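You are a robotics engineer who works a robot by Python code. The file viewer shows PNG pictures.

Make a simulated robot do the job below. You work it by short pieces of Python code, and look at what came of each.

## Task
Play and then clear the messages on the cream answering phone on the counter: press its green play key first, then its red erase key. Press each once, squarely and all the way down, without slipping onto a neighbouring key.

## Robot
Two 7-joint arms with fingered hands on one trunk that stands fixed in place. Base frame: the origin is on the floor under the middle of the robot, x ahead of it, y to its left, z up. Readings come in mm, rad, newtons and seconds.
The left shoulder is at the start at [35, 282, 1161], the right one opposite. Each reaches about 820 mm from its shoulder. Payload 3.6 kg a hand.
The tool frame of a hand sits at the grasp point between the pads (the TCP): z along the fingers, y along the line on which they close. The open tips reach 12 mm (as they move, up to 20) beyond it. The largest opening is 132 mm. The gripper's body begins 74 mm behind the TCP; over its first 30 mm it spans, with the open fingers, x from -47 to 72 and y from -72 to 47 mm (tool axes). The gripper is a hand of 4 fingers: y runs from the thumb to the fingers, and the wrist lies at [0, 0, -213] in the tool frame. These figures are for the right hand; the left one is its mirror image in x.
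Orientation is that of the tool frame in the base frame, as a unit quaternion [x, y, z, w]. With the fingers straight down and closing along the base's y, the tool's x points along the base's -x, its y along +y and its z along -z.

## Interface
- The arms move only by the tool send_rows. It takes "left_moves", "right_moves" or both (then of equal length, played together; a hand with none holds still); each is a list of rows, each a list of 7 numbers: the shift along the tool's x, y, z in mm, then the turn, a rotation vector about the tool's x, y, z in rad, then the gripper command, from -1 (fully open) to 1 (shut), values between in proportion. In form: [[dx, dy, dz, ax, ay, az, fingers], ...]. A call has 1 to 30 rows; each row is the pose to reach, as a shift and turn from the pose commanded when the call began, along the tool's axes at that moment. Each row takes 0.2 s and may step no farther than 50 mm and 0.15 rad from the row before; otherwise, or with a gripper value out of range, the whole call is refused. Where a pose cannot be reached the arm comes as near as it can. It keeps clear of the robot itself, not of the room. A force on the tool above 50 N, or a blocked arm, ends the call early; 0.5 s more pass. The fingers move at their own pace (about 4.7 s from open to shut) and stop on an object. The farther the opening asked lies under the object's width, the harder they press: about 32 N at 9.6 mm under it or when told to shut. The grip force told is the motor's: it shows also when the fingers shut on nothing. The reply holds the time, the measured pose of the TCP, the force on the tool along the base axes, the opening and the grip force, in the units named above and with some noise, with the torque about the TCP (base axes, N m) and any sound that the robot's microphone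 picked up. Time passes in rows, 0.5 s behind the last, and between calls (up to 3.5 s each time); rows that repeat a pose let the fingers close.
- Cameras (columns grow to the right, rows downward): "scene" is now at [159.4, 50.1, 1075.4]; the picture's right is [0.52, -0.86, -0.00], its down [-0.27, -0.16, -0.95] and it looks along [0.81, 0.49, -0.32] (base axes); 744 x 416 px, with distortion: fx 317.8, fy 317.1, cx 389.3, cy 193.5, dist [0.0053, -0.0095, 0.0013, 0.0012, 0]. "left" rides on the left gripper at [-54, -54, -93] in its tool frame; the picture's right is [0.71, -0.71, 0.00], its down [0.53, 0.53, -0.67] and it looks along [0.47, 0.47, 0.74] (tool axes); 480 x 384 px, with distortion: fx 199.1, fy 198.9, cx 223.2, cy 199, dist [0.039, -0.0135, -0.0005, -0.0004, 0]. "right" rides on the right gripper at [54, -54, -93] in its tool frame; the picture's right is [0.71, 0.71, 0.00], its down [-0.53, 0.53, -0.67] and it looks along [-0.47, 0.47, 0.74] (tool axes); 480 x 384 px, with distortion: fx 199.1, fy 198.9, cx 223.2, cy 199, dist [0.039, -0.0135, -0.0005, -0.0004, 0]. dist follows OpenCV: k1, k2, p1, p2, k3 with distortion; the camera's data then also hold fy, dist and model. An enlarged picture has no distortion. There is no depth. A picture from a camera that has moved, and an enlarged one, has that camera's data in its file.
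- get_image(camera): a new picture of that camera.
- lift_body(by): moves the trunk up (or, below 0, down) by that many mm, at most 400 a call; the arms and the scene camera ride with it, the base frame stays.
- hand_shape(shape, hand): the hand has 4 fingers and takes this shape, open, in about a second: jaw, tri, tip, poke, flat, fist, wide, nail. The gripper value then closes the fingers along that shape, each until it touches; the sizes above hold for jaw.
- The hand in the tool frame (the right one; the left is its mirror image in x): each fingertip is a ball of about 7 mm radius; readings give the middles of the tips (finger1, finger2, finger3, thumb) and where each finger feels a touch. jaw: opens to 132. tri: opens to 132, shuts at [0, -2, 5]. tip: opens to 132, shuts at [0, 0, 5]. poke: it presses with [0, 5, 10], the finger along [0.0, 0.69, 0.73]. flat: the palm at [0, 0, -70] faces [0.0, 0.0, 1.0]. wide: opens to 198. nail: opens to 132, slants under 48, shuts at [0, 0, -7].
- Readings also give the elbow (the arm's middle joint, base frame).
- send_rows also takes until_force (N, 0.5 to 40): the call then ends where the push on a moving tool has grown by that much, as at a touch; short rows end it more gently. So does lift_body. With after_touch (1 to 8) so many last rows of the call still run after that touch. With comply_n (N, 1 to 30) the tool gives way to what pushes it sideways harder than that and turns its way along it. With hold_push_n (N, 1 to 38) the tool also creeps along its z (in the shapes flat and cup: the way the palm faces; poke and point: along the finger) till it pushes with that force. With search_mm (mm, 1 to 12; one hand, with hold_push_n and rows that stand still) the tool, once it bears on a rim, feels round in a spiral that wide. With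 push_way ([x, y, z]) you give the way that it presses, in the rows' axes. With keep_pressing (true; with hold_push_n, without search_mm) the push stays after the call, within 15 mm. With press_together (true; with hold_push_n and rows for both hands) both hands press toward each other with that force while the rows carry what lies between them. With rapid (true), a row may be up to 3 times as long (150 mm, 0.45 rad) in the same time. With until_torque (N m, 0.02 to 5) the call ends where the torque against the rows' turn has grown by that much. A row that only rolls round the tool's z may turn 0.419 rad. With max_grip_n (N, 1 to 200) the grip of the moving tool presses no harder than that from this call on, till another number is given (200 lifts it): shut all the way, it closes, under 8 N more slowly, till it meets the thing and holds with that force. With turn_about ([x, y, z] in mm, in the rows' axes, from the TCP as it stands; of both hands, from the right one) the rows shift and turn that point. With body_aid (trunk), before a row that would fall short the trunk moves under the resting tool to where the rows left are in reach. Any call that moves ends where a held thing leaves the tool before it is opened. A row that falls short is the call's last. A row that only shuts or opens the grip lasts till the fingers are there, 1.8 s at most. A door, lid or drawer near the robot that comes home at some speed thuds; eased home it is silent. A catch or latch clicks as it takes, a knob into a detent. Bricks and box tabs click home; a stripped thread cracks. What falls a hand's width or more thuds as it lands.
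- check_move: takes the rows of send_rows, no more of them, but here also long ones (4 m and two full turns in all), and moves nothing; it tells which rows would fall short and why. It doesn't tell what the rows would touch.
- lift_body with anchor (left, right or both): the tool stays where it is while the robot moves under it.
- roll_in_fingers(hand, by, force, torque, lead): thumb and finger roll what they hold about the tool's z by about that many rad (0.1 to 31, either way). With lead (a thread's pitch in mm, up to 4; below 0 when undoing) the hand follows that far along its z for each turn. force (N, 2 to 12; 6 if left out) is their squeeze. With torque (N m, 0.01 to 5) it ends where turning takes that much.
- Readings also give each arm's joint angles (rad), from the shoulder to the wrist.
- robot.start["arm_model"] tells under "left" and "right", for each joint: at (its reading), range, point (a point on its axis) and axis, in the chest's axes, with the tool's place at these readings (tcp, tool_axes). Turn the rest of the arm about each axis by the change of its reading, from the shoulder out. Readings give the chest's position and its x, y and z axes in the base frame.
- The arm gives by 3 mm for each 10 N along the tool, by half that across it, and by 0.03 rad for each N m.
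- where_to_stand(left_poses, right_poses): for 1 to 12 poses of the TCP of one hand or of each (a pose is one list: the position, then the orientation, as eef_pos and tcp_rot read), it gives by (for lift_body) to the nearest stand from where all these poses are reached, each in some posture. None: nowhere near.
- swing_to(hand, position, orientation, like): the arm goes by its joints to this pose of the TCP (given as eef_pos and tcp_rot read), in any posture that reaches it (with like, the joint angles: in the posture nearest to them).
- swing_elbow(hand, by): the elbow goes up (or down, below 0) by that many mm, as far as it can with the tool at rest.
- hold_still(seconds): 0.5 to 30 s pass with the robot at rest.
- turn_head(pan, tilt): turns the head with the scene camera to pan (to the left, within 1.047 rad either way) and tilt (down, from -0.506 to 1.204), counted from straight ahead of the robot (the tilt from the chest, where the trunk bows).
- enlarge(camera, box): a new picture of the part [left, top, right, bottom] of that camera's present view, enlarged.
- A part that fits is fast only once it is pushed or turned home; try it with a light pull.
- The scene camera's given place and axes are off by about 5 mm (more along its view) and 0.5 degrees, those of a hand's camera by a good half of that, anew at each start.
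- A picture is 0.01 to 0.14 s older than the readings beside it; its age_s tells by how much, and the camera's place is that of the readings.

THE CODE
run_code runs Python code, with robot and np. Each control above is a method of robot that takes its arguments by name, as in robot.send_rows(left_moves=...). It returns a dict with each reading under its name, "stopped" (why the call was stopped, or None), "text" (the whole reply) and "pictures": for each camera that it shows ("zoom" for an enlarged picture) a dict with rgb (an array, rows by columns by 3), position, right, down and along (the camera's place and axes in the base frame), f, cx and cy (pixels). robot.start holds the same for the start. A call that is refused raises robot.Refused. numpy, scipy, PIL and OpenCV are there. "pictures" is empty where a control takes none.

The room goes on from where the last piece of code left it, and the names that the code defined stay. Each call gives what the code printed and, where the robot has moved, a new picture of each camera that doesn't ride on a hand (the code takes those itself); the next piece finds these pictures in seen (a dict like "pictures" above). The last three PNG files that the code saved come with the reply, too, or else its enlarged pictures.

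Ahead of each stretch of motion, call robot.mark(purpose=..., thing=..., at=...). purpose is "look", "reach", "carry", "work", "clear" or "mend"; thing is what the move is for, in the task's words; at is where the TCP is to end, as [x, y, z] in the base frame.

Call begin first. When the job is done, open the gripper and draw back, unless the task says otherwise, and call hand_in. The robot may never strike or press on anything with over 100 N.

Request:
begin()

```text
The code runs in /workdir/runs/start0.
t: 0.0
left_eef_pos: [335.1, 450.8, 1075.8]
left_tcp_rot: [0.0, 1.0, 0.0, -0.001]
left_wrist_force: [-0.3, -0.1, 0.4]
left_torque: [-0.01, -0.03, 0.01]
left_grip_width: 132.1
left_grip_force: 0.1
left_shape: jaw
left_fingertips: [[-72.7, -0.1, 5.0], [-0.6, 73.5, 4.6], [73.6, 0.0, 5.0], [-0.2, -72.5, 4.6]]
left_joint angles: [0.485, 1.676, -0.087, 2.03, -1.297, 1.826, -0.96]
left_elbow: [92.3, 587.3, 1209.0]
right_eef_pos: [418.2, -0.2, 1077.4]
right_tcp_rot: [0.0, 1.0, 0.0, 0.0]
right_wrist_force: [0.4, -0.2, 0.2]
right_torque: [0.01, 0.0, 0.01]
right_grip_width: 131.9
right_grip_force: 0.1
right_shape: jaw
right_fingertips: [[71.7, 0.1, 5.5], [-0.6, 72.3, 4.4], [-72.1, -0.3, 4.4], [-0.5, -72.9, 4.6]]
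right_joint angles: [1.614, 0.375, -0.949, 1.51, 1.59, -1.897, -0.112]
right_elbow: [356.7, -266.1, 1203.4]
trunk travel left (down, up): [-435.0, 240.0]
chest position: [5.4, -0.9, 1157.3]
chest axes: [[0.9997, 0.0002, -0.026], [-0.0002, 1.0, -0.0001], [0.026, 0.0001, 0.9997]]
head pan, tilt: [0.545, 0.321]
at 0 s; pictures: scene
```

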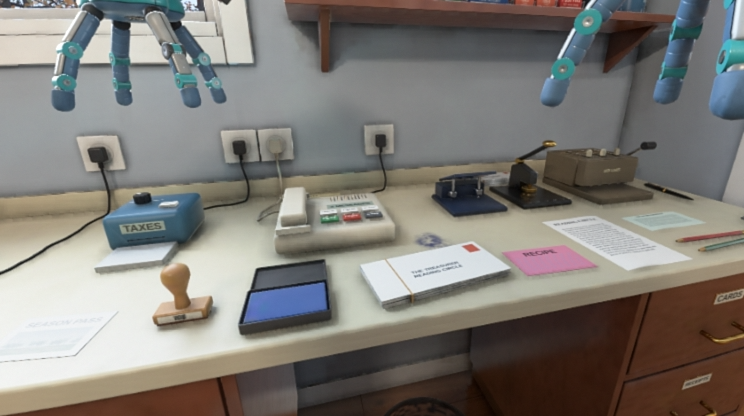

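```python
from PIL import Image
import json
print({k:(v if k not in('pictures','text') else None) for k,v in robot.start.items()})
r=robot.enlarge(camera='scene',box=[265,170,405,260])
z=r['pictures']['zoom']; print({k:v for k,v in z.items() if k!='rgb'}, z['rgb'].shape)
Image.fromarray(z['rgb']).save('z.png')
z0=z
for c in ['left','right']:
    r=robot.get_image(camera=c); p=r['pictures'][c]
    print({k:v for k,v in p.items() if k!='rgb'})
    Image.fromarray(p['rgb']).save(c+'.png')
    globals()[c+'0']=p
```

```text
{'stopped': None, 'text': None, 't': 0.0, 'left_eef_pos': [335.1, 450.8, 1075.8], 'left_tcp_rot': [0.0, 1.0, 0.0, -0.001], 'left_wrist_force': [-0.3, -0.1, 0.4], 'left_torque': [-0.01, -0.03, 0.01], 'left_grip_width': 132.1, 'left_grip_force': 0.1, 'left_shape': 'jaw', 'left_fingertips': [[-72.7, -0.1, 5.0], [-0.6, 73.5, 4.6], [73.6, 0.0, 5.0], [-0.2, -72.5, 4.6]], 'left_joint angles': [0.485, 1.676, -0.087, 2.03, -1.297, 1.826, -0.96], 'left_elbow': [92.3, 587.3, 1209.0], 'right_eef_pos': [418.2, -0.2, 1077.4], 'right_tcp_rot': [0.0, 1.0, 0.0, 0.0], 'right_wrist_force': [0.4, -0.2, 0.2], 'right_torque': [0.01, 0.0, 0.01], 'right_grip_width': 131.9, 'right_grip_force': 0.1, 'right_shape': 'jaw', 'right_fingertips': [[71.7, 0.1, 5.5], [-0.6, 72.3, 4.4], [-72.1, -0.3, 4.4], [-0.5, -72.9, 4.6]], 'right_joint angles': [1.614, 0.375, -0.949, 1.51, 1.59, -1.897, -0.112], 'right_elbow': [356.7, -266.1, 1203.4], 'trunk travel left (down, up)': [-435.0, 240.0], 'chest position': [5.4, -0.9, 1157.3], 'chest axes': [[0.9997, 0.0002, -0.026], [-0.0002, 1.0, -0.0001], [0.026, 0.0001, 0.9997]], 'head pan, tilt': [0.545, 0.321], 'pictures': None, 'arm_model': {'left': {'at': [0.4845, 1.67499, -0.08762, 2.03017, -1.29695, 1.82596, -0.95941], 'range': [[-1.15192, 2.96706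], [-0.40143, 2.56563], [-2.56563, 2.56563], [0.03491, 2.51327], [-2.86234, 2.86234], [-2.00713, 2.00713], [-3.00197, 3.00197]], 'point': [[19.0, 214.5, 1.5], [28.4, 281.9, 3.7], [36.9, 374.3, 15.5], [83.5, 586.3, 53.6], [170.2, 559.2, 86.7], [324.0, 450.5, 140.1], [325.5, 450.5, 85.1]], 'axis': [[0.0002, -0.9553, -0.2956], [0.8846, -0.1377, 0.4456], [-0.0905, -0.988, -0.1255], [0.3784, 0.0824, -0.922], [-0.7856, 0.5554, -0.2727], [0.5736, 0.819, 0.0153], [-0.026, -0.0004, 0.9997]], 'slides': [False, False, False, False, False, False, False], 'tcp': [329.6, 450.6, -72.7], 'tool_axes': [[-0.9997, -0.0002, -0.026], [-0.0002, 1.0, 0.0004], [0.026, 0.0004, -0.9997]]}, 'right': {'at': [1.61391, 0.37577, -0.94894, 1.50971, 1.59052, -1.89647, -0.11222], 'range': [[-1.15192, 2.96706], [-0.40143, 2.56563], [-2.56563, 2.56563], [0.03491, 2.51327], [-2.86234, 2.86234], [-2.00713, 2.00713], [-3.00197, 3.00197]], 'point': [[19.0, -214.7, 1.5], [39.1, -276.5, 21.5], [132.4, -282.1, 27.5], [351.0, -267.5, 50.9], [388.8, -184.1, 81.9], [407.8, 0.3, 145.0], [409.2, 0.3, 90.1]], 'axis': [[-0.0002, -0.9554, 0.2955], [0.0438, -0.2952, -0.9544], [0.9962, -0.0597, 0.0642], [-0.0799, -0.3157, 0.9455], [0.0969, 0.9416, 0.3225], [0.9935, -0.1111, 0.0259], [0.0261, 0.0, -0.9997]], 'slides': [False, False, False, False, False, False, False], 'tcp': [413.4, 0.3, -67.8], 'tool_axes': [[-0.9997, -0.0009, -0.0261], [-0.0009, 1.0, -0.0001], [0.0261, 0.0, -0.9997]]}}}
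{'position': array([ 159.4,   50.1, 1075.4]), 'right': array([ 5.175e-01, -8.557e-01, -4.000e-04]), 'down': array([-0.2714, -0.1638, -0.9484]), 'along': array([ 0.8115,  0.4909, -0.317 ]), 'f': 1468.8, 'cx': 623.2, 'cy': 108.9, 'age_s': 0.102} (417, 744, 3)
{'position': array([ 386.7,  396.9, 1168.3]), 'right': array([-7.066e-01, -7.076e-01, -4.000e-04]), 'down': array([-0.5265,  0.5253,  0.6684]), 'along': array([-0.4728,  0.4725, -0.7438]), 'f': 199.1, 'cx': 223.2, 'cy': 199.0, 'fy': 198.9, 'dist': array([ 0.039 , -0.0135, -0.0005, -0.0004,  0.    ]), 'model': 'radial', 'age_s': 0.105}
{'position': array([ 364.1,  -54.2, 1170.8]), 'right': array([-0.7083,  0.706 ,  0.0008]), 'down': array([0.5261, 0.5271, 0.6673]), 'along': array([ 0.4707,  0.473 , -0.7447]), 'f': 199.1, 'cx': 223.2, 'cy': 199.0, 'fy': 198.9, 'dist': array([ 0.039 , -0.0135, -0.0005, -0.0004,  0.    ]), 'model': 'radial', 'age_s': 0.099}
at 0 s; pictures: z.png, left.png, right.png
```

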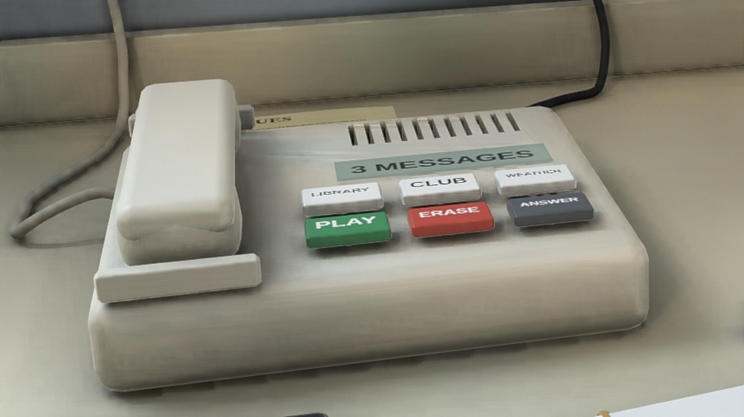

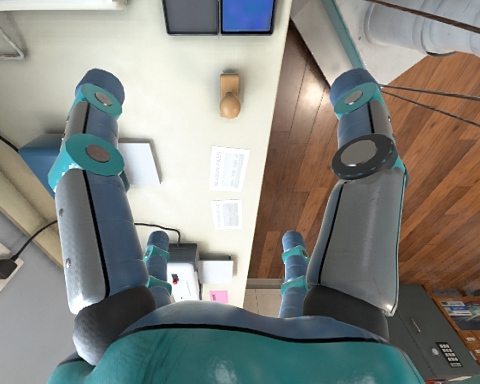

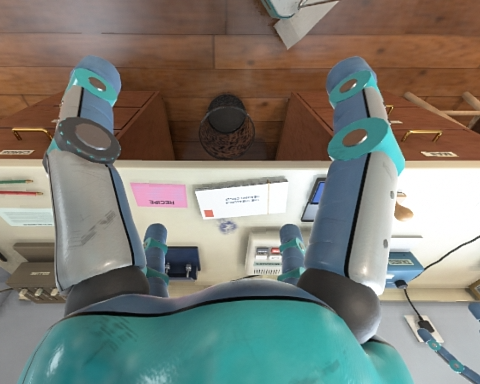

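```python
r=robot.enlarge(camera='right',box=[235,220,315,284]); zr=r['pictures']['zoom']
print({k:v for k,v in zr.items() if k!='rgb'}, zr['rgb'].shape)
Image.fromarray(zr['rgb']).resize((960,768),Image.LANCZOS).save('zr.png')
r=robot.enlarge(camera='scene',box=[310,190,394,237]); zs=r['pictures']['zoom']
print({k:v for k,v in zs.items() if k!='rgb'}, zs['rgb'].shape)
Image.fromarray(zs['rgb']).resize((zs['rgb'].shape[1]*2,zs['rgb'].shape[0]*2),Image.LANCZOS).save('zs.png')
r=robot.enlarge(camera='left',box=[0,0,160,128]); zl=r['pictures']['zoom']
Image.fromarray(zl['rgb']).save('zl.png')
```

```text
{'position': array([ 364.1,  -54.2, 1170.8]), 'right': array([-0.7083,  0.706 ,  0.0008]), 'down': array([0.5261, 0.5271, 0.6673]), 'along': array([ 0.4707,  0.473 , -0.7447]), 'f': 1201.7, 'cx': -70.7, 'cy': -126.4, 'age_s': 0.099} (384, 480, 3)
{'position': array([ 159.4,   50.1, 1075.4]), 'right': array([ 5.175e-01, -8.557e-01, -4.000e-04]), 'down': array([-0.2714, -0.1638, -0.9484]), 'along': array([ 0.8115,  0.4909, -0.317 ]), 'f': 2811.9, 'cx': 702.3, 'cy': 31.4, 'age_s': 0.102} (417, 744, 3)
at 0 s; pictures: zr.png, zs.png, zl.png
```

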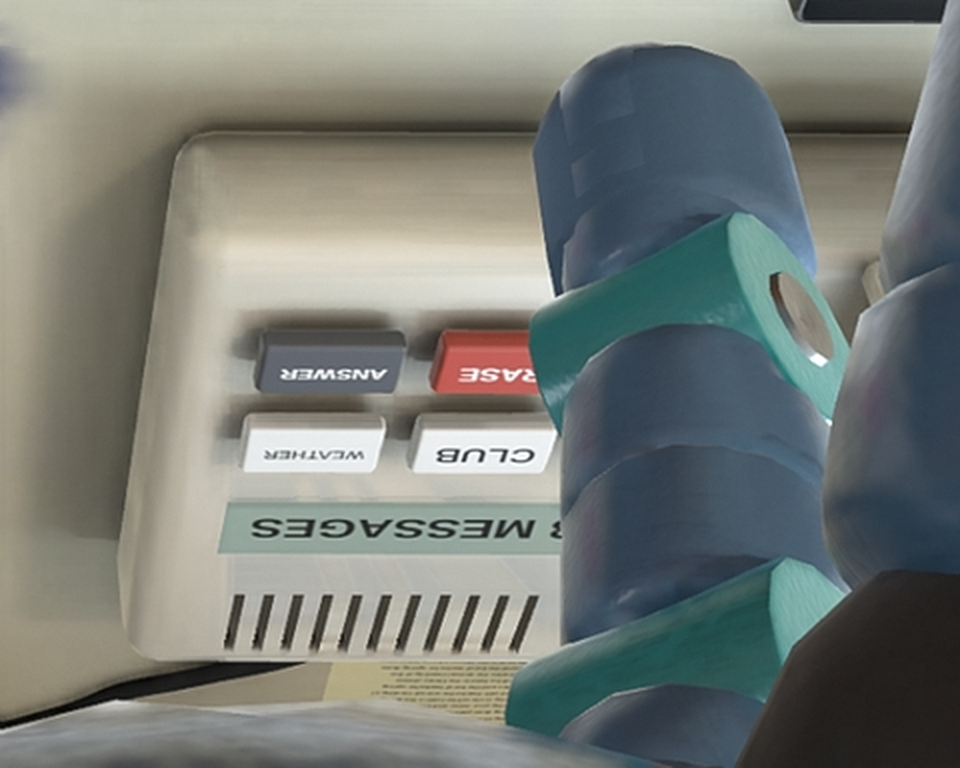

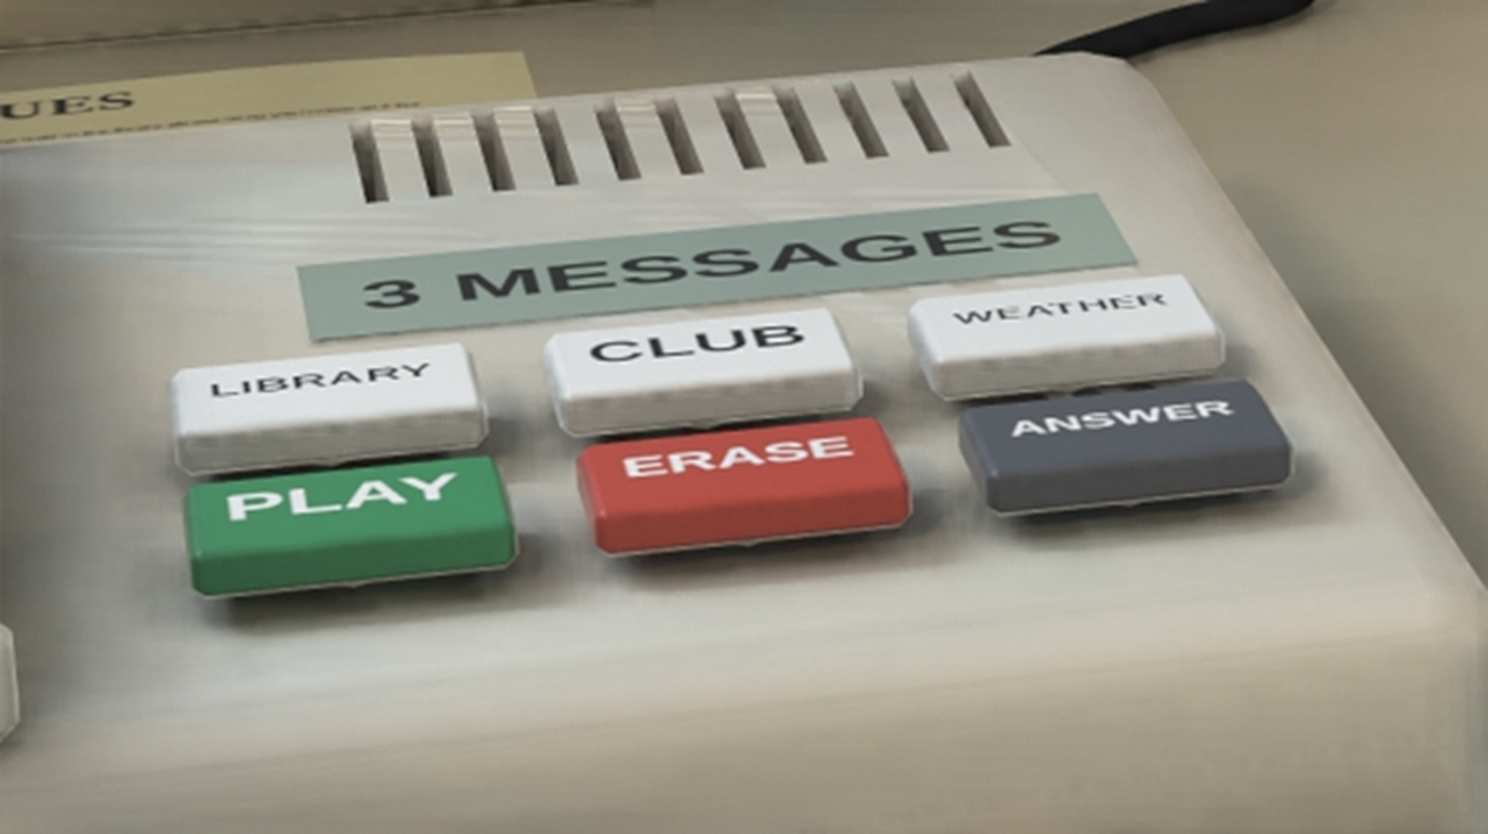

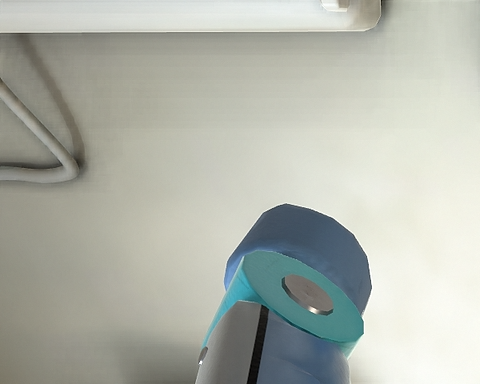

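```python
def ray(p,u,v,s=1):
    u=(u+0.5)/s-0.5; v=(v+0.5)/s-0.5
    d=p['along']+p['right']*(u-p['cx'])/p['f']+p['down']*(v-p['cy'])/p['f']
    return np.array(p['position'],float), d/np.linalg.norm(d)
def tri(*rs):
    A=np.zeros((3,3));b=np.zeros(3)
    for o,d in rs:
        M=np.eye(3)-np.outer(d,d);A+=M;b+=M@o
    x=np.linalg.solve(A,b)
    return x,[round(float(np.linalg.norm(np.cross(x-o,d))),1) for o,d in rs]
def proj(p,X,s=1):
    d=np.array(X)-p['position']; z=d@p['along']
    return (np.array([p['cx']+p['f']*(d@p['right'])/z,p['cy']+p['f']*(d@p['down'])/z])+0.5)*s-0.5
np.set_printoptions(precision=3,suppress=True)
pts={'answer':((1122,419),(333,375)),'club':((697,343),(485,455)),'weather':((1060,309),(315,455)),
'dispFR':((1138,264),(228,503)),'dispBR':((1098,194),(218,553)),'slotR_front':((1000,146),(239,595)),'slotL_front':((376,201),(533,597)),
'slotR_back':((962,72),(228,649)),'slotL_back':((360,122),(514,652)),'eraseE':((835,447),(468,375))}
P={}
for k,(a,b) in pts.items():
    P[k],e=tri(ray(zs,*a,2),ray(zr,*b,2)); print(k,P[k],e)
```

```text
answer [630.991 372.265 844.908] [1.2, 1.2]
club [625.834 426.74  844.629] [1.3, 1.3]
weather [655.624 397.342 844.635] [1.1, 1.1]
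dispFR [694.278 412.683 834.948] [1.3, 1.3]
dispBR [712.031 430.48  835.078] [1.1, 1.1]
slotR_front [723.168 453.417 833.987] [1.0, 1.0]
slotL_front [666.486 510.59  833.79 ] [1.6, 1.6]
slotR_back [743.771 474.035 834.539] [0.9, 0.9]
slotL_back [687.093 531.171 834.593] [1.6, 1.6]
eraseE [608.    394.13  845.235] [1.4, 1.4]
at 0 s; pictures: none, as the robot has not moved
```

```python
def onz(r_,z):
    o,d=r_; return o+d*(z-o[2])/d[2]
cor={'play':[(187,483),(494,456),(513,530),(196,558)],'erase':[(577,447),(878,418),(908,487),(600,516)]}
K={}
for k,c in cor.items():
    q=np.array([onz(ray(zs,*a,2),845) for a in c]); K[k]=q.mean(0); print(k,q,K[k],np.linalg.norm(q-np.roll(q,1,0),axis=1))
robot.mark(purpose='reach',thing='green play key',at=[float(K['play'][0]),float(K['play'][1]),890.])
r=robot.hand_shape(shape='poke',hand='left'); print(r['text'])
p=robot.get_image(camera='left')['pictures']['left']; Image.fromarray(p['rgb']).save('left.png')
p=robot.enlarge(camera='scene',box=[0,0,280,157])['pictures']['zoom']; Image.fromarray(p['rgb']).save('z.png')
```

```text
play [[563.014 444.717 845.   ]
 [585.558 421.768 845.   ]
 [571.053 407.105 845.   ]
 [548.655 430.204 845.   ]] [567.07  425.948 845.   ] [20.416 32.17  20.625 32.175]
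erase [[592.119 415.775 845.   ]
 [615.504 393.011 845.   ]
 [601.5   378.836 845.   ]
 [578.603 401.726 845.   ]] [596.931 397.337 845.   ] [19.494 32.635 19.926 32.376]
t: 1.6
left_eef_pos: [335.0, 450.3, 1075.5]
left_tcp_rot: [0.0, 1.0, 0.0, -0.001]
left_wrist_force: [0.1, -0.2, 0.2]
left_torque: [0.01, -0.02, 0.01]
left_grip_width: 0.0
left_grip_force: 0.0
left_shape: poke
left_fingertips: [[-17.6, -0.5, -25.6], [-0.3, 18.0, -24.3], [18.4, 0.2, -25.5], [0.1, 1.4, 5.1]]
left_joint angles: [0.487, 1.674, -0.091, 2.032, -1.297, 1.827, -0.958]
left_elbow: [88.9, 586.3, 1209.4]
right_eef_pos: [418.2, -0.7, 1077.1]
right_tcp_rot: [0.0, 1.0, 0.0, -0.001]
right_wrist_force: [0.1, 0.7, 0.1]
right_torque: [-0.05, -0.02, 0.0]
right_grip_width: 131.9
right_grip_force: 0.1
right_shape: jaw
right_fingertips: [[71.7, 0.1, 5.5], [-0.6, 72.3, 4.4], [-72.1, -0.3, 4.4], [-0.5, -72.9, 4.6]]
right_joint angles: [1.613, 0.377, -0.949, 1.511, 1.59, -1.897, -0.112]
right_elbow: [357.9, -268.5, 1202.3]
trunk travel left (down, up): [-435.0, 240.0]
chest position: [5.4, -0.9, 1157.3]
chest axes: [[0.9997, 0.0002, -0.026], [-0.0002, 1.0, -0.0001], [0.026, 0.0001, 0.9997]]
head pan, tilt: [0.545, 0.321]
at 2 s; pictures: scene, left.png, z.png
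```

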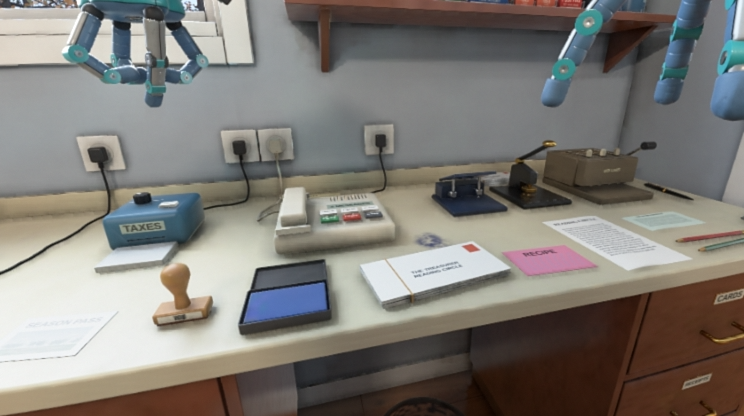

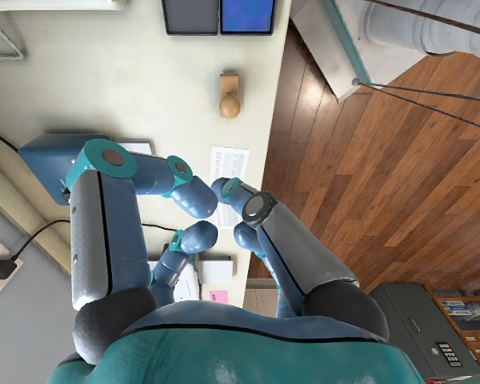

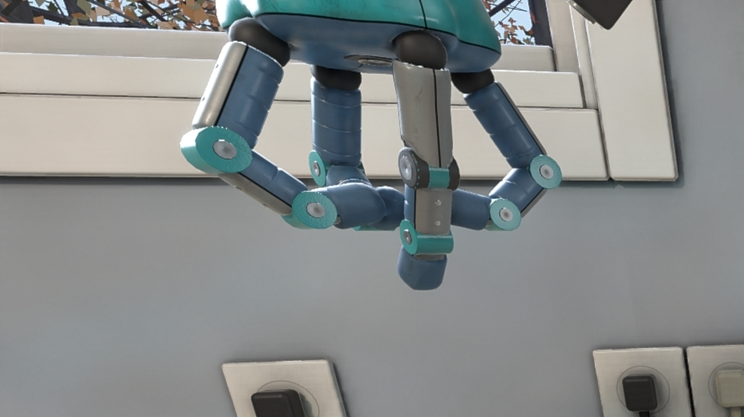

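```python
from scipy.spatial.transform import Rotation as Rot
A=np.array([0.7071,-0.7071,0]);B=np.array([0.7071,0.7071,0])
ab=lambda X:np.array([X@A,X@B,X[2]])
print('play',ab(K['play']),'erase',ab(K['erase']))
for nm,uv,zz in [('lipFRbottom',(261,286),834.5),('lipFLbottom',(99,304),834.5),('hs right low',(241,240),840),('hs top FR',(232,205),860),('hs top FR',(232,205),870),('hs top FR',(232,205),880),('hs top BR',(231,80),870),('hs top BR',(231,80),880),('panel BR',(552,107),834.5),('panelFR',(645,245),834.5)]:
    print(nm,ab(onz(ray(z0,*uv),zz)))
cur=np.array([335.1,450.8,1075.8]); R0=Rot.from_quat([0,1,0,-0.001]).as_matrix()
def line(d,n,g):
    t=np.arange(1,n+1)/n; s=0.5-0.5*np.cos(np.pi*t)
    return [list(map(float,R0.T@(np.array(d)*k)))+[0,0,0,g] for k in s]
hov=np.array([567,424.5,915.])
rows=line(hov-cur,10,-1)
print(robot.check_move(left_moves=rows+[list(map(float,R0.T@(np.array(q)-cur)))+[0,0,0,-1] for q in [(567,424.5,845),(597,396,875),(597,396,845)]])['text'])
```

```text
play [ 99.787 702.163 845.   ] erase [141.133 703.047 845.   ]
lipFRbottom [ 65.042 674.785 834.5  ]
lipFLbottom [  6.595 673.312 834.5  ]
hs right low [ 58.082 708.393 840.   ]
hs top FR [ 56.314 696.371 860.   ]
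hs top FR [ 57.288 670.919 870.   ]
hs top FR [ 58.261 645.467 880.   ]
hs top BR [ 55.88  830.551 870.   ]
hs top BR [ 56.922 797.328 880.   ]
panel BR [214.406 859.894 834.5  ]
panelFR [216.546 676.996 834.5  ]
every row is in reach
left fingertips at the last pose, as now bent (base frame): [[614.0, 396.0, 871.0], [596.0, 414.0, 871.0], [578.0, 396.0, 871.0], [596.0, 397.0, 841.0]]
at 2 s; pictures: scene
```

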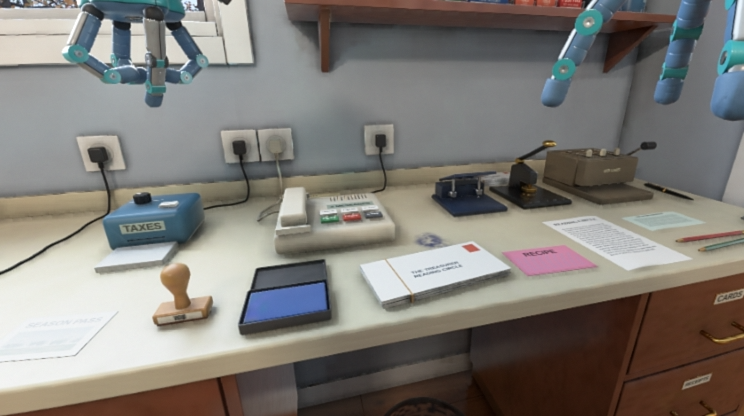

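```python
robot.mark(purpose='reach',thing='green play key',at=hov.tolist())
r=robot.send_rows(left_moves=rows); print(r['text']); cur=hov.copy()
p=robot.get_image(camera='left')['pictures']['left']; Image.fromarray(p['rgb']).resize((960,768),Image.LANCZOS).save('left.png')
zl=robot.enlarge(camera='left',box=[135,30,315,174])['pictures']['zoom']; Image.fromarray(zl['rgb']).resize((960,768),Image.LANCZOS).save('zl.png')
z1=robot.enlarge(camera='scene',box=[250,140,420,235])['pictures']['zoom']; Image.fromarray(z1['rgb']).resize((1488,834),Image.LANCZOS).save('z1.png')
print(zl['rgb'].shape,z1['rgb'].shape)
```

```text
t: 4.7
left_eef_pos: [565.2, 425.1, 915.6]
left_tcp_rot: [0.0, 1.0, 0.0, -0.001]
left_wrist_force: [0.3, -0.3, -0.4]
left_torque: [0.02, -0.03, 0.01]
left_grip_width: 0.0
left_grip_force: 0.0
left_shape: poke
left_fingertips: [[-20.4, 0.0, -27.1], [0.2, 18.8, -27.0], [19.6, 0.0, -27.3], [-0.7, -0.3, 6.0]]
left_joint angles: [1.073, 0.955, -0.792, 1.101, -1.847, 1.665, -1.29]
left_elbow: [281.4, 480.3, 1108.9]
right_eef_pos: [418.3, -0.3, 1077.6]
right_tcp_rot: [0.0, 1.0, 0.0, -0.001]
right_wrist_force: [-0.1, -1.0, 1.2]
right_torque: [-0.01, 0.0, -0.01]
right_grip_width: 131.9
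right_grip_force: 0.1
right_shape: jaw
right_fingertips: [[71.7, 0.1, 5.5], [-0.6, 72.3, 4.4], [-72.1, -0.3, 4.4], [-0.5, -72.9, 4.6]]
right_joint angles: [1.616, 0.375, -0.948, 1.508, 1.593, -1.899, -0.112]
right_elbow: [359.1, -265.7, 1200.3]
left joints allow a turn about the tool's z of: [1.745, -4.538]
trunk travel left (down, up): [-435.0, 240.0]
chest position: [6.9, -0.7, 1158.4]
chest axes: [[0.9996, 0.0001, -0.0265], [-0.0001, 1.0, 0.0], [0.0265, 0.0, 0.9996]]
head pan, tilt: [0.545, 0.321]
(384, 480, 3) (417, 744, 3)
at 5 s; pictures: scene, left.png, zl.png, z1.png
```

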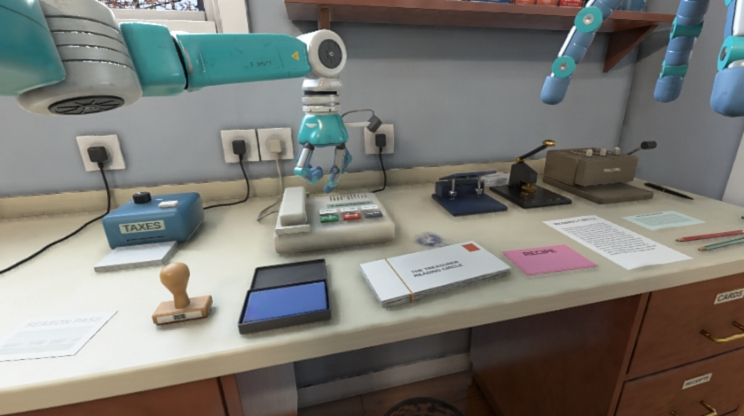

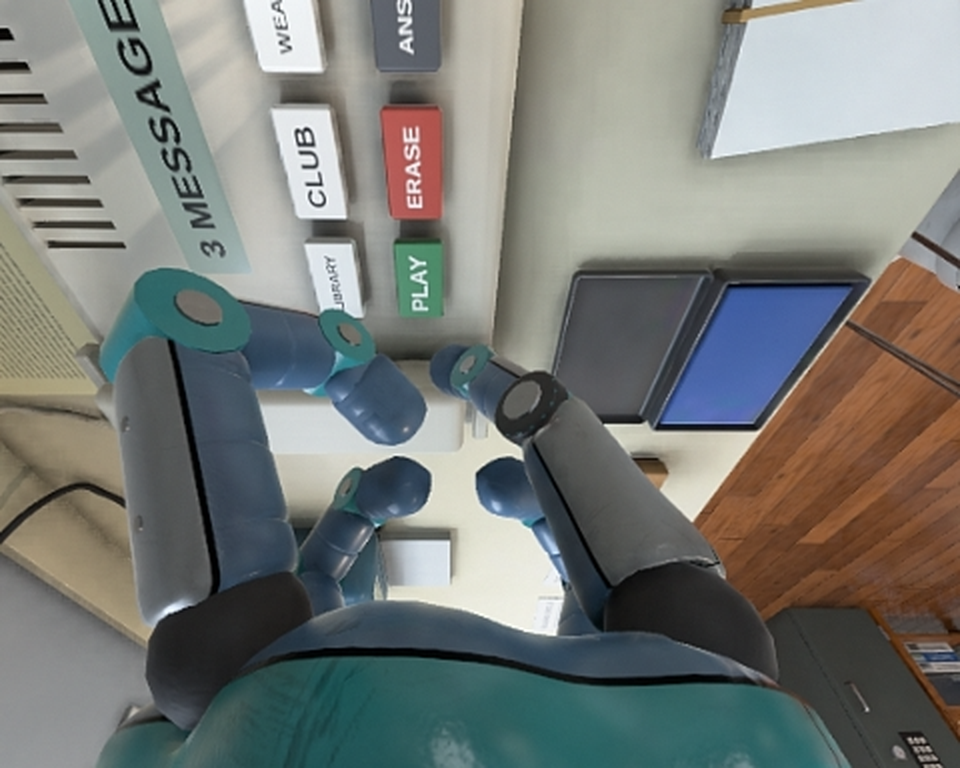

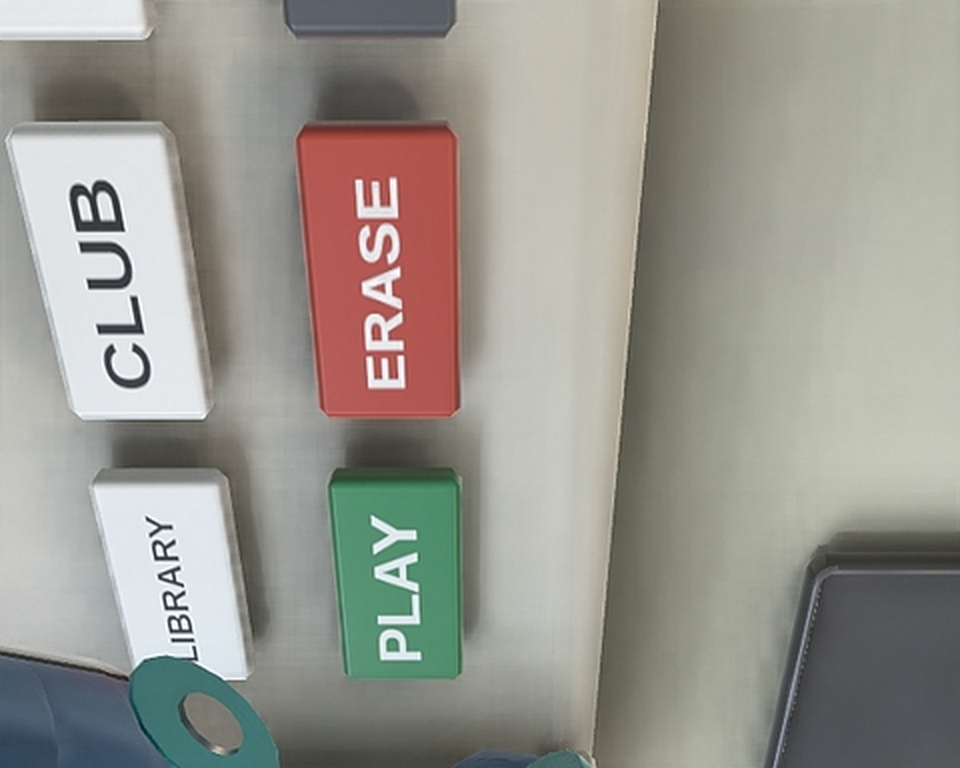

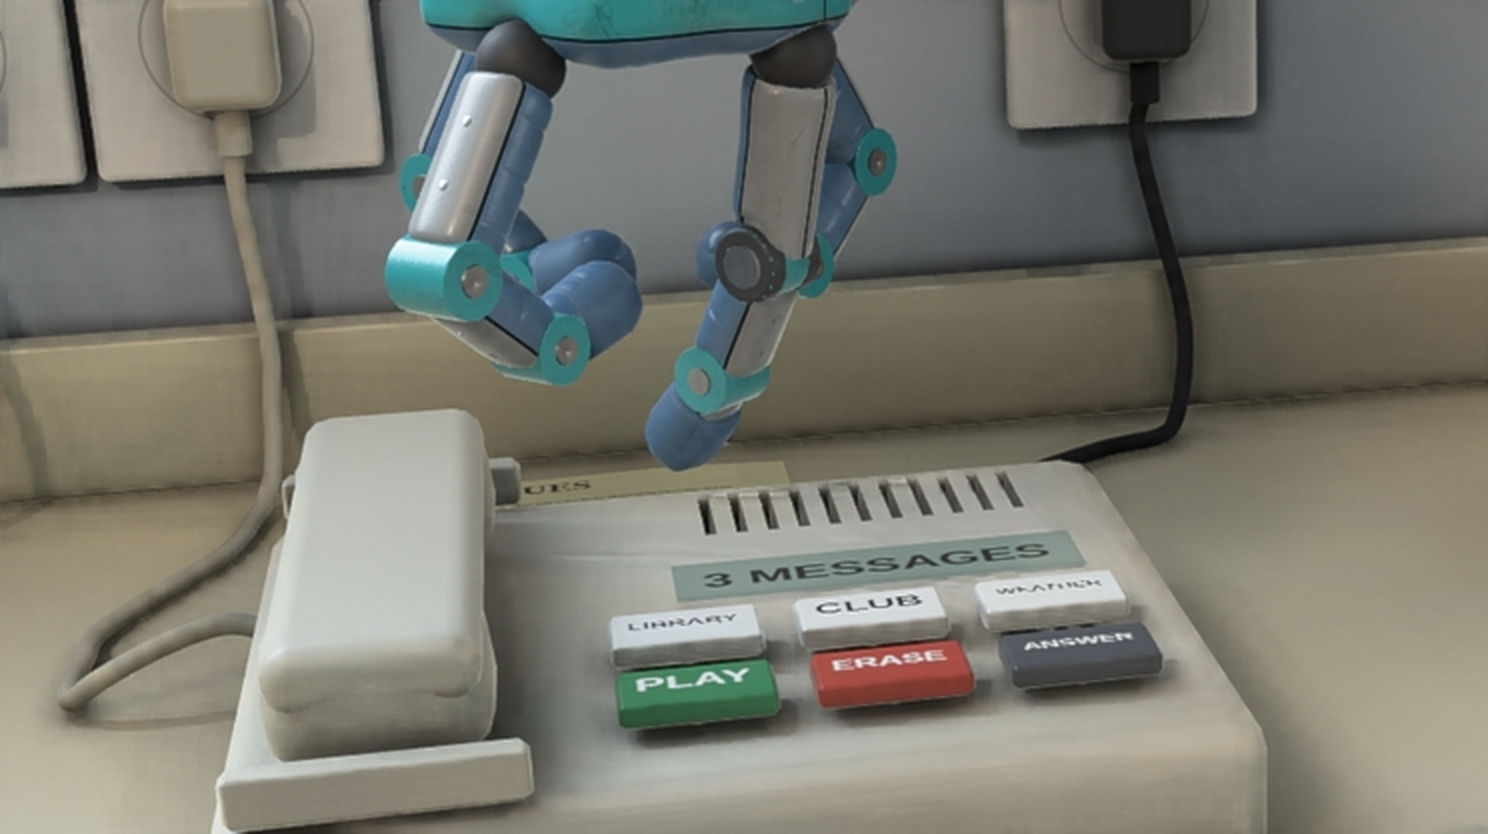

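```python
corl={'play':[(346,677),(331,480),(460,480),(461,677)],'erase':[(324,413),(299,135),(456,135),(459,413)]}
K2={}
for k in corl:
    q=[tri(ray(zs,*a,2),ray(zl,*b,2)) for a,b in zip(cor[k],corl[k])]
    Q=np.array([x for x,e in q]); K2[k]=Q.mean(0); print(k,np.array([ab(x) for x in Q]),[e for x,e in q],K2[k],ab(K2[k]))
print('eraseE 3',tri(ray(zs,835,447,2),ray(zr,468,375,2),ray(zl,377,197,2)),tri(ray(zr,468,375,2),ray(zl,377,197,2)),tri(ray(zs,835,447,2),ray(zl,377,197,2)))
print('club',tri(ray(zr,485,455,2),ray(zl,113,289,2)),tri(ray(zs,697,343,2),ray(zl,113,289,2)))
tip=np.array(r['left_eef_pos'])+Rot.from_quat(r['left_tcp_rot']).apply(r['left_fingertips'][3]); print('tip',tip,ab(tip))
print(proj(z1,tip,2),proj(p,tip,2), 7*z1['f']*2/np.linalg.norm(tip-z1['position']))
print({k:v for k,v in zl.items() if k!='rgb'},ab(zl['position']))
print({k:v for k,v in z1.items() if k!='rgb'})
zr1=robot.enlarge(camera='right',box=[250,230,330,294])['pictures']['zoom']; Image.fromarray(zr1['rgb']).resize((960,768),Image.LANCZOS).save('zr.png'); print(proj(zr1,tip,2))
zl2=robot.enlarge(camera='left',box=[150,140,275,240])['pictures']['zoom']; Image.fromarray(zl2['rgb']).resize((960,768),Image.LANCZOS).save('zl2.png'); print(proj(zl2,tip,2),7*zl2['f']*2/np.linalg.norm(tip-zl2['position']))
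```

```text
play [[ 81.739 719.335 843.682]
 [114.778 719.264 842.901]
 [114.783 699.432 842.504]
 [ 81.715 699.359 843.434]] [[2.4, 2.4], [1.6, 1.6], [1.8, 1.8], [2.5, 2.5]] [571.066 432.113 843.13 ] [ 98.254 709.348 843.13 ]
erase [[124.119 719.572 842.687]
 [157.428 719.752 842.477]
 [157.48  699.793 842.394]
 [124.307 699.594 842.833]] [[1.2, 1.2], [0.8, 0.8], [0.9, 0.9], [1.4, 1.4]] [601.408 402.237 842.598] [140.833 709.678 842.598]
eraseE 3 (array([608.764, 395.454, 844.545]), [1.7, 1.2, 0.6]) (array([608.484, 395.859, 845.629]), [0.1, 0.1]) (array([608.981, 395.289, 843.566]), [1.0, 1.0])
club (array([626.88 , 429.49 , 844.277]), [0.0, 0.0]) (array([627.617, 428.893, 842.775]), [1.2, 1.2])
tip [565.888 424.8   909.599] [ 99.763 700.515 909.599]
[678.605 394.55 ] [439.433 367.623] 33.7195017698582
{'position': array([ 617.8,  369.4, 1008.3]), 'right': array([-0.708, -0.706, -0.   ]), 'down': array([-0.525,  0.526,  0.669]), 'along': array([-0.472,  0.474, -0.743]), 'f': 535.0, 'cx': 235.1, 'cy': 447.8, 'age_s': 0.09} [ 175.644  698.049 1008.3  ]
{'position': array([ 159.6,   50.1, 1074.4]), 'right': array([ 0.517, -0.856, -0.001]), 'down': array([-0.272, -0.164, -0.948]), 'along': array([ 0.811,  0.491, -0.317]), 'f': 1389.1, 'cx': 609.8, 'cy': 234.9, 'age_s': 0.087}
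[589.738 487.954]
[532.787 334.17 ] 86.07565820862004
at 5 s; pictures: zr.png, zl2.png
```

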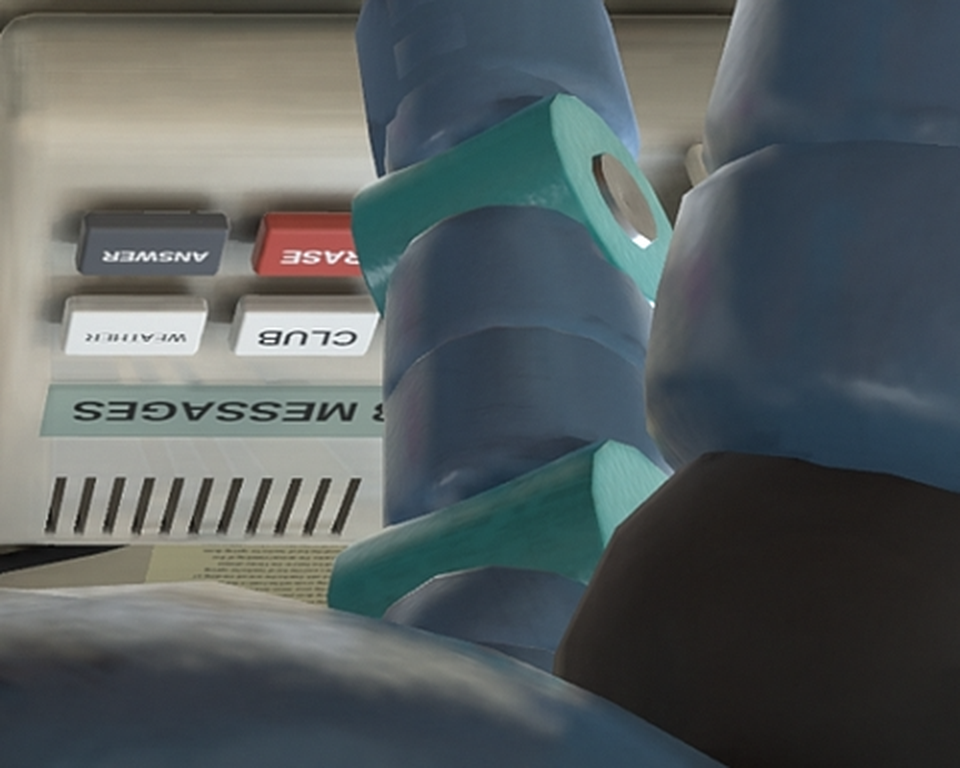

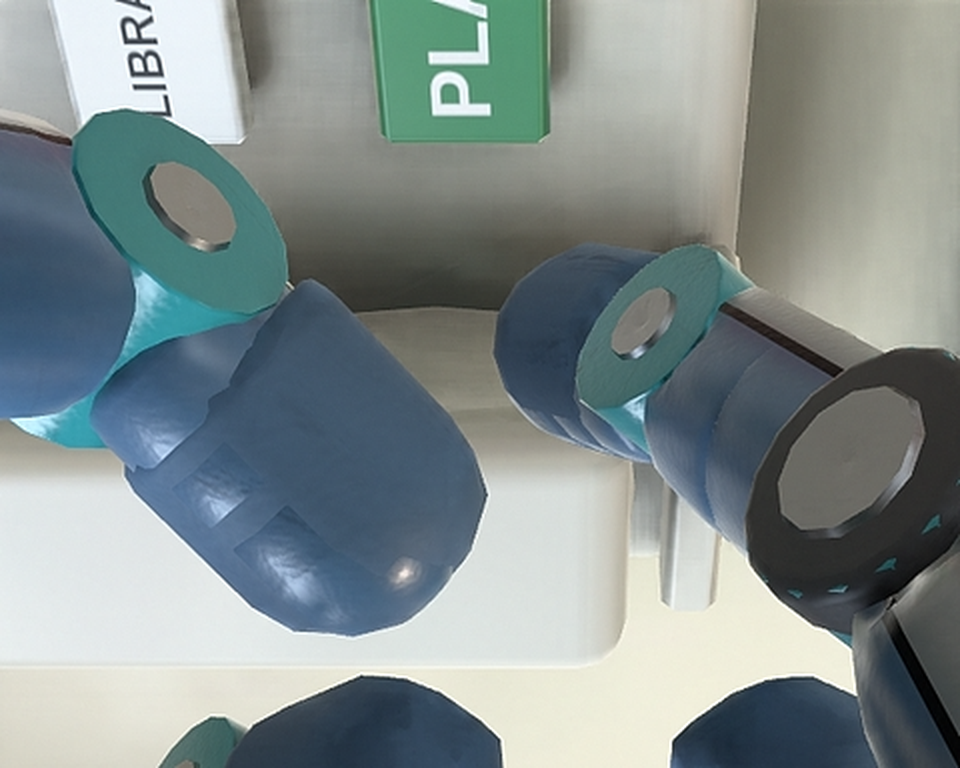

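```python
T=lambda f:np.array(r['left_eef_pos'])+Rot.from_quat(r['left_tcp_rot']).apply(f)
for f in r['left_fingertips']: print(f,proj(z1,T(f),2),proj(zl2,T(f),2),proj(p,T(f),2))
def shift(pic,X,uv,s=2):
    o,d=ray(pic,*uv,s); v=X-o; return v-d*(v@d)
ss=shift(z1,tip,(680,436)); ss3=shift(z1,T(r['left_fingertips'][2]),(606,296)); sl=shift(zl2,tip,(580,335)); sl1=shift(zl2,T(r['left_fingertips'][0]),(365,515))
print(ab(ss),ab(ss3),ab(sl),ab(sl1))
zs2=robot.enlarge(camera='scene',box=[310,190,394,237])['pictures']['zoom']
Image.fromarray(zs2['rgb']).resize((1488,834),Image.LANCZOS).save('zs2.png'); print({k:v for k,v in zs2.items() if k!='rgb'})
cor1={'play':[(616,673),(768,659),(777,696),(620,709)],'erase':[(811,654),(957,640),(972,674),(821,689)]}
for k in corl:
    q=[]
    for a,b in zip(cor1[k],corl[k]):
        o1,d1=ray(z1,*a,2);o2,d2=ray(zl,*b,2); q.append(tri((o1+ss,d1),(o2+sl,d2)))
    Q=np.array([x for x,e in q]); K2[k]=Q.mean(0); print(k,np.array([ab(x) for x in Q]),[e for x,e in q],K2[k],ab(K2[k]))
for i in range(4):
    g=robot.get_image(camera='left'); print(g['pictures']['left']['position'],g.get('left_eef_pos'),g.get('left_fingertips'))
```

```text
[-20.4, 0.0, -27.1] [732.395 216.56 ] [281.187 491.48 ] [374.002 408.533]
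[0.2, 18.8, -27.0] [594.208 225.885] [347.744 775.084] [391.311 482.286]
[19.6, 0.0, -27.3] [596.261 255.886] [727.031 782.263] [489.948 484.153]
[-0.7, -0.3, 6.0] [678.605 394.55 ] [532.787 334.17 ] [439.433 367.623]
[0.372 2.521 8.066] [-1.247  1.996  7.613] [ 0.032  3.827 -0.077] [ 1.437  4.873 -0.521]
{'position': array([ 159.6,   50.1, 1074.4]), 'right': array([ 0.517, -0.856, -0.001]), 'down': array([-0.272, -0.164, -0.948]), 'along': array([ 0.811,  0.491, -0.317]), 'f': 2811.9, 'cx': 702.3, 'cy': 31.4, 'age_s': 0.087}
play [[ 83.421 722.849 850.21 ]
 [116.179 722.479 850.266]
 [116.108 703.467 849.453]
 [ 83.367 703.557 849.913]] [[0.4, 0.4], [0.3, 0.3], [0.5, 0.5], [0.6, 0.6]] [574.782 433.686 849.961] [ 99.769 713.088 849.961]
erase [[125.618 722.619 850.437]
 [157.882 722.61  850.591]
 [158.009 703.608 850.122]
 [125.606 703.556 849.994]] [[0.2, 0.2], [0.3, 0.3], [0.5, 0.5], [0.4, 0.4]] [604.495 403.988 850.286] [141.779 713.098 850.286]
[ 617.8  369.4 1008.3] None None
[ 617.8  369.4 1008.3] None None
[ 617.8  369.4 1008.3] None None
[ 617.8  369.4 1008.3] None None
at 5 s; pictures: zs2.png
```

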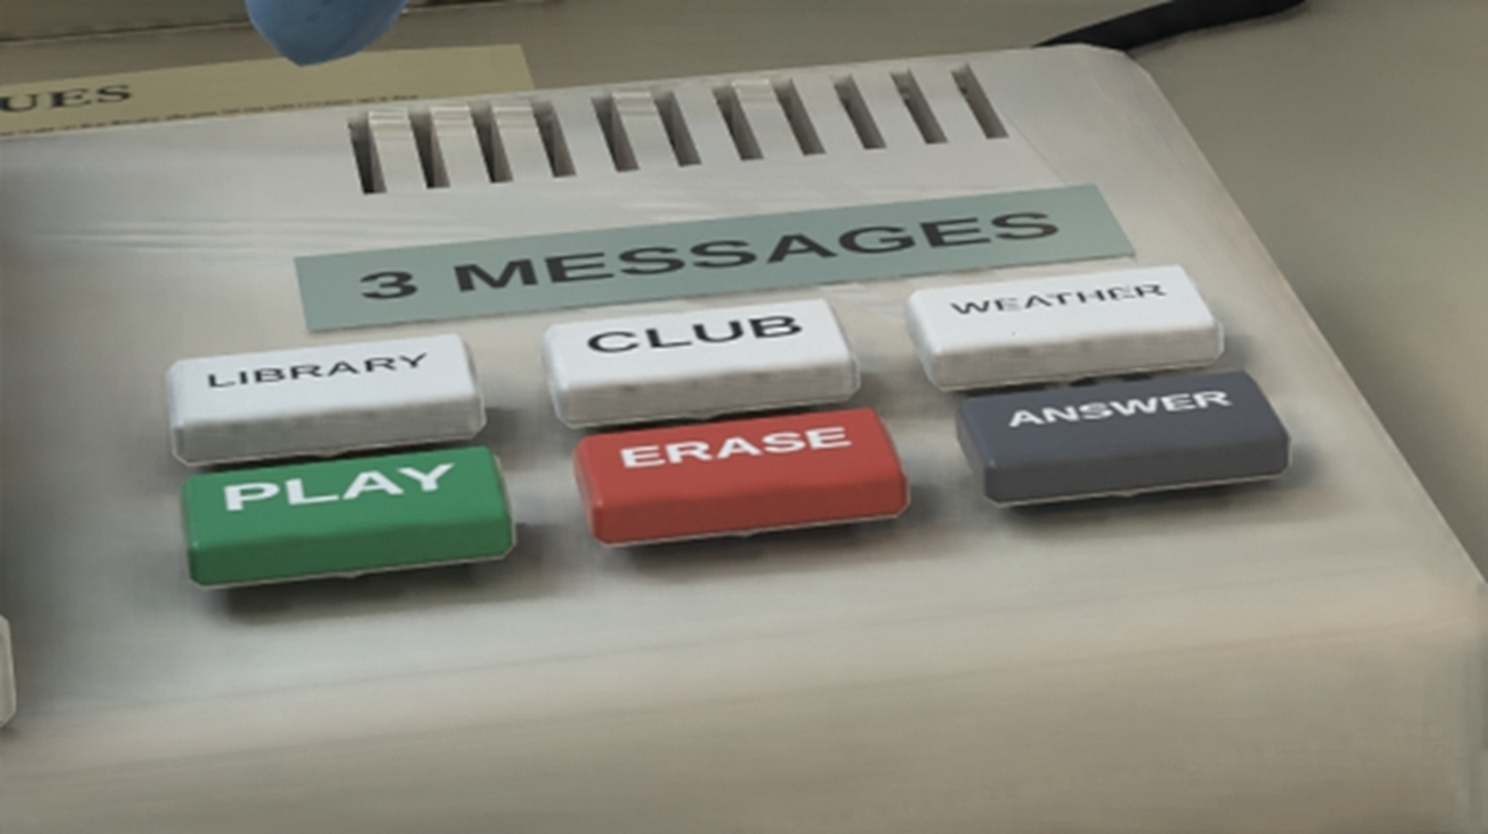

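```python
o1,d1=ray(z1,472,648,2);o2,d2=ray(zl2,622,462,2); x,e=tri((o1+ss,d1),(o2+sl,d2)); print('handset top FR',ab(x),e)
goal=K2['play']+1.5*A+np.array([0,-0.5,14.0])
d=goal-tip; print(d)
robot.mark(purpose='reach',thing='green play key',at=(cur+d).tolist())
rows=[list(map(float,R0.T@(d*np.array([h,h,v]))))+[0,0,0,-1] for h,v in [(0.25,0.12),(0.65,0.4),(0.92,0.7),(1,0.92),(1,1)]]
r=robot.send_rows(left_moves=rows); print(r['text']); cur=cur+d
def look():
    global zl3,z3
    zl3=robot.enlarge(camera='left',box=[140,90,300,218])['pictures']['zoom']; Image.fromarray(zl3['rgb']).resize((960,768),Image.LANCZOS).save('zl3.png')
    z3=robot.enlarge(camera='scene',box=[280,175,392,238])['pictures']['zoom']; Image.fromarray(z3['rgb']).resize((1488,834),Image.LANCZOS).save('z3.png')
look(); tip=T(r['left_fingertips'][3]); print(tip,ab(tip))
```

```text
handset top FR [ 53.891 694.377 871.409] [2.2, 2.2]
[  9.955   7.326 -45.638]
t: 6.0
left_eef_pos: [576.6, 432.2, 869.1]
left_tcp_rot: [0.0, 1.0, 0.0, -0.001]
left_wrist_force: [-0.1, 0.3, 0.0]
left_torque: [-0.03, 0.01, 0.03]
left_grip_width: 0.0
left_grip_force: 0.0
left_shape: poke
left_fingertips: [[-20.4, 0.0, -27.1], [0.2, 18.8, -27.0], [19.6, 0.0, -27.3], [-0.7, -0.3, 6.0]]
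left_joint angles: [1.058, 0.881, -0.829, 0.946, -1.878, 1.566, -1.377]
left_elbow: [286.6, 463.3, 1092.1]
right_eef_pos: [418.3, -0.4, 1077.6]
right_tcp_rot: [0.0, 1.0, 0.0, -0.001]
right_wrist_force: [1.4, 0.2, 0.1]
right_torque: [-0.02, 0.01, -0.01]
right_grip_width: 131.9
right_grip_force: 0.1
right_shape: jaw
right_fingertips: [[71.7, 0.1, 5.5], [-0.6, 72.3, 4.4], [-72.1, -0.3, 4.4], [-0.5, -72.9, 4.6]]
right_joint angles: [1.616, 0.377, -0.948, 1.51, 1.593, -1.899, -0.112]
right_elbow: [359.1, -265.7, 1200.3]
left joints allow a turn about the tool's z of: [1.571, -4.538]
trunk travel left (down, up): [-435.0, 240.0]
chest position: [6.9, -0.6, 1158.4]
chest axes: [[0.9996, 0.0001, -0.0266], [-0.0001, 1.0, -0.0001], [0.0266, 0.0001, 0.9996]]
head pan, tilt: [0.545, 0.321]
[577.288 431.9   863.099] [102.804 713.597 863.099]
at 6 s; pictures: scene, zl3.png, z3.png
```

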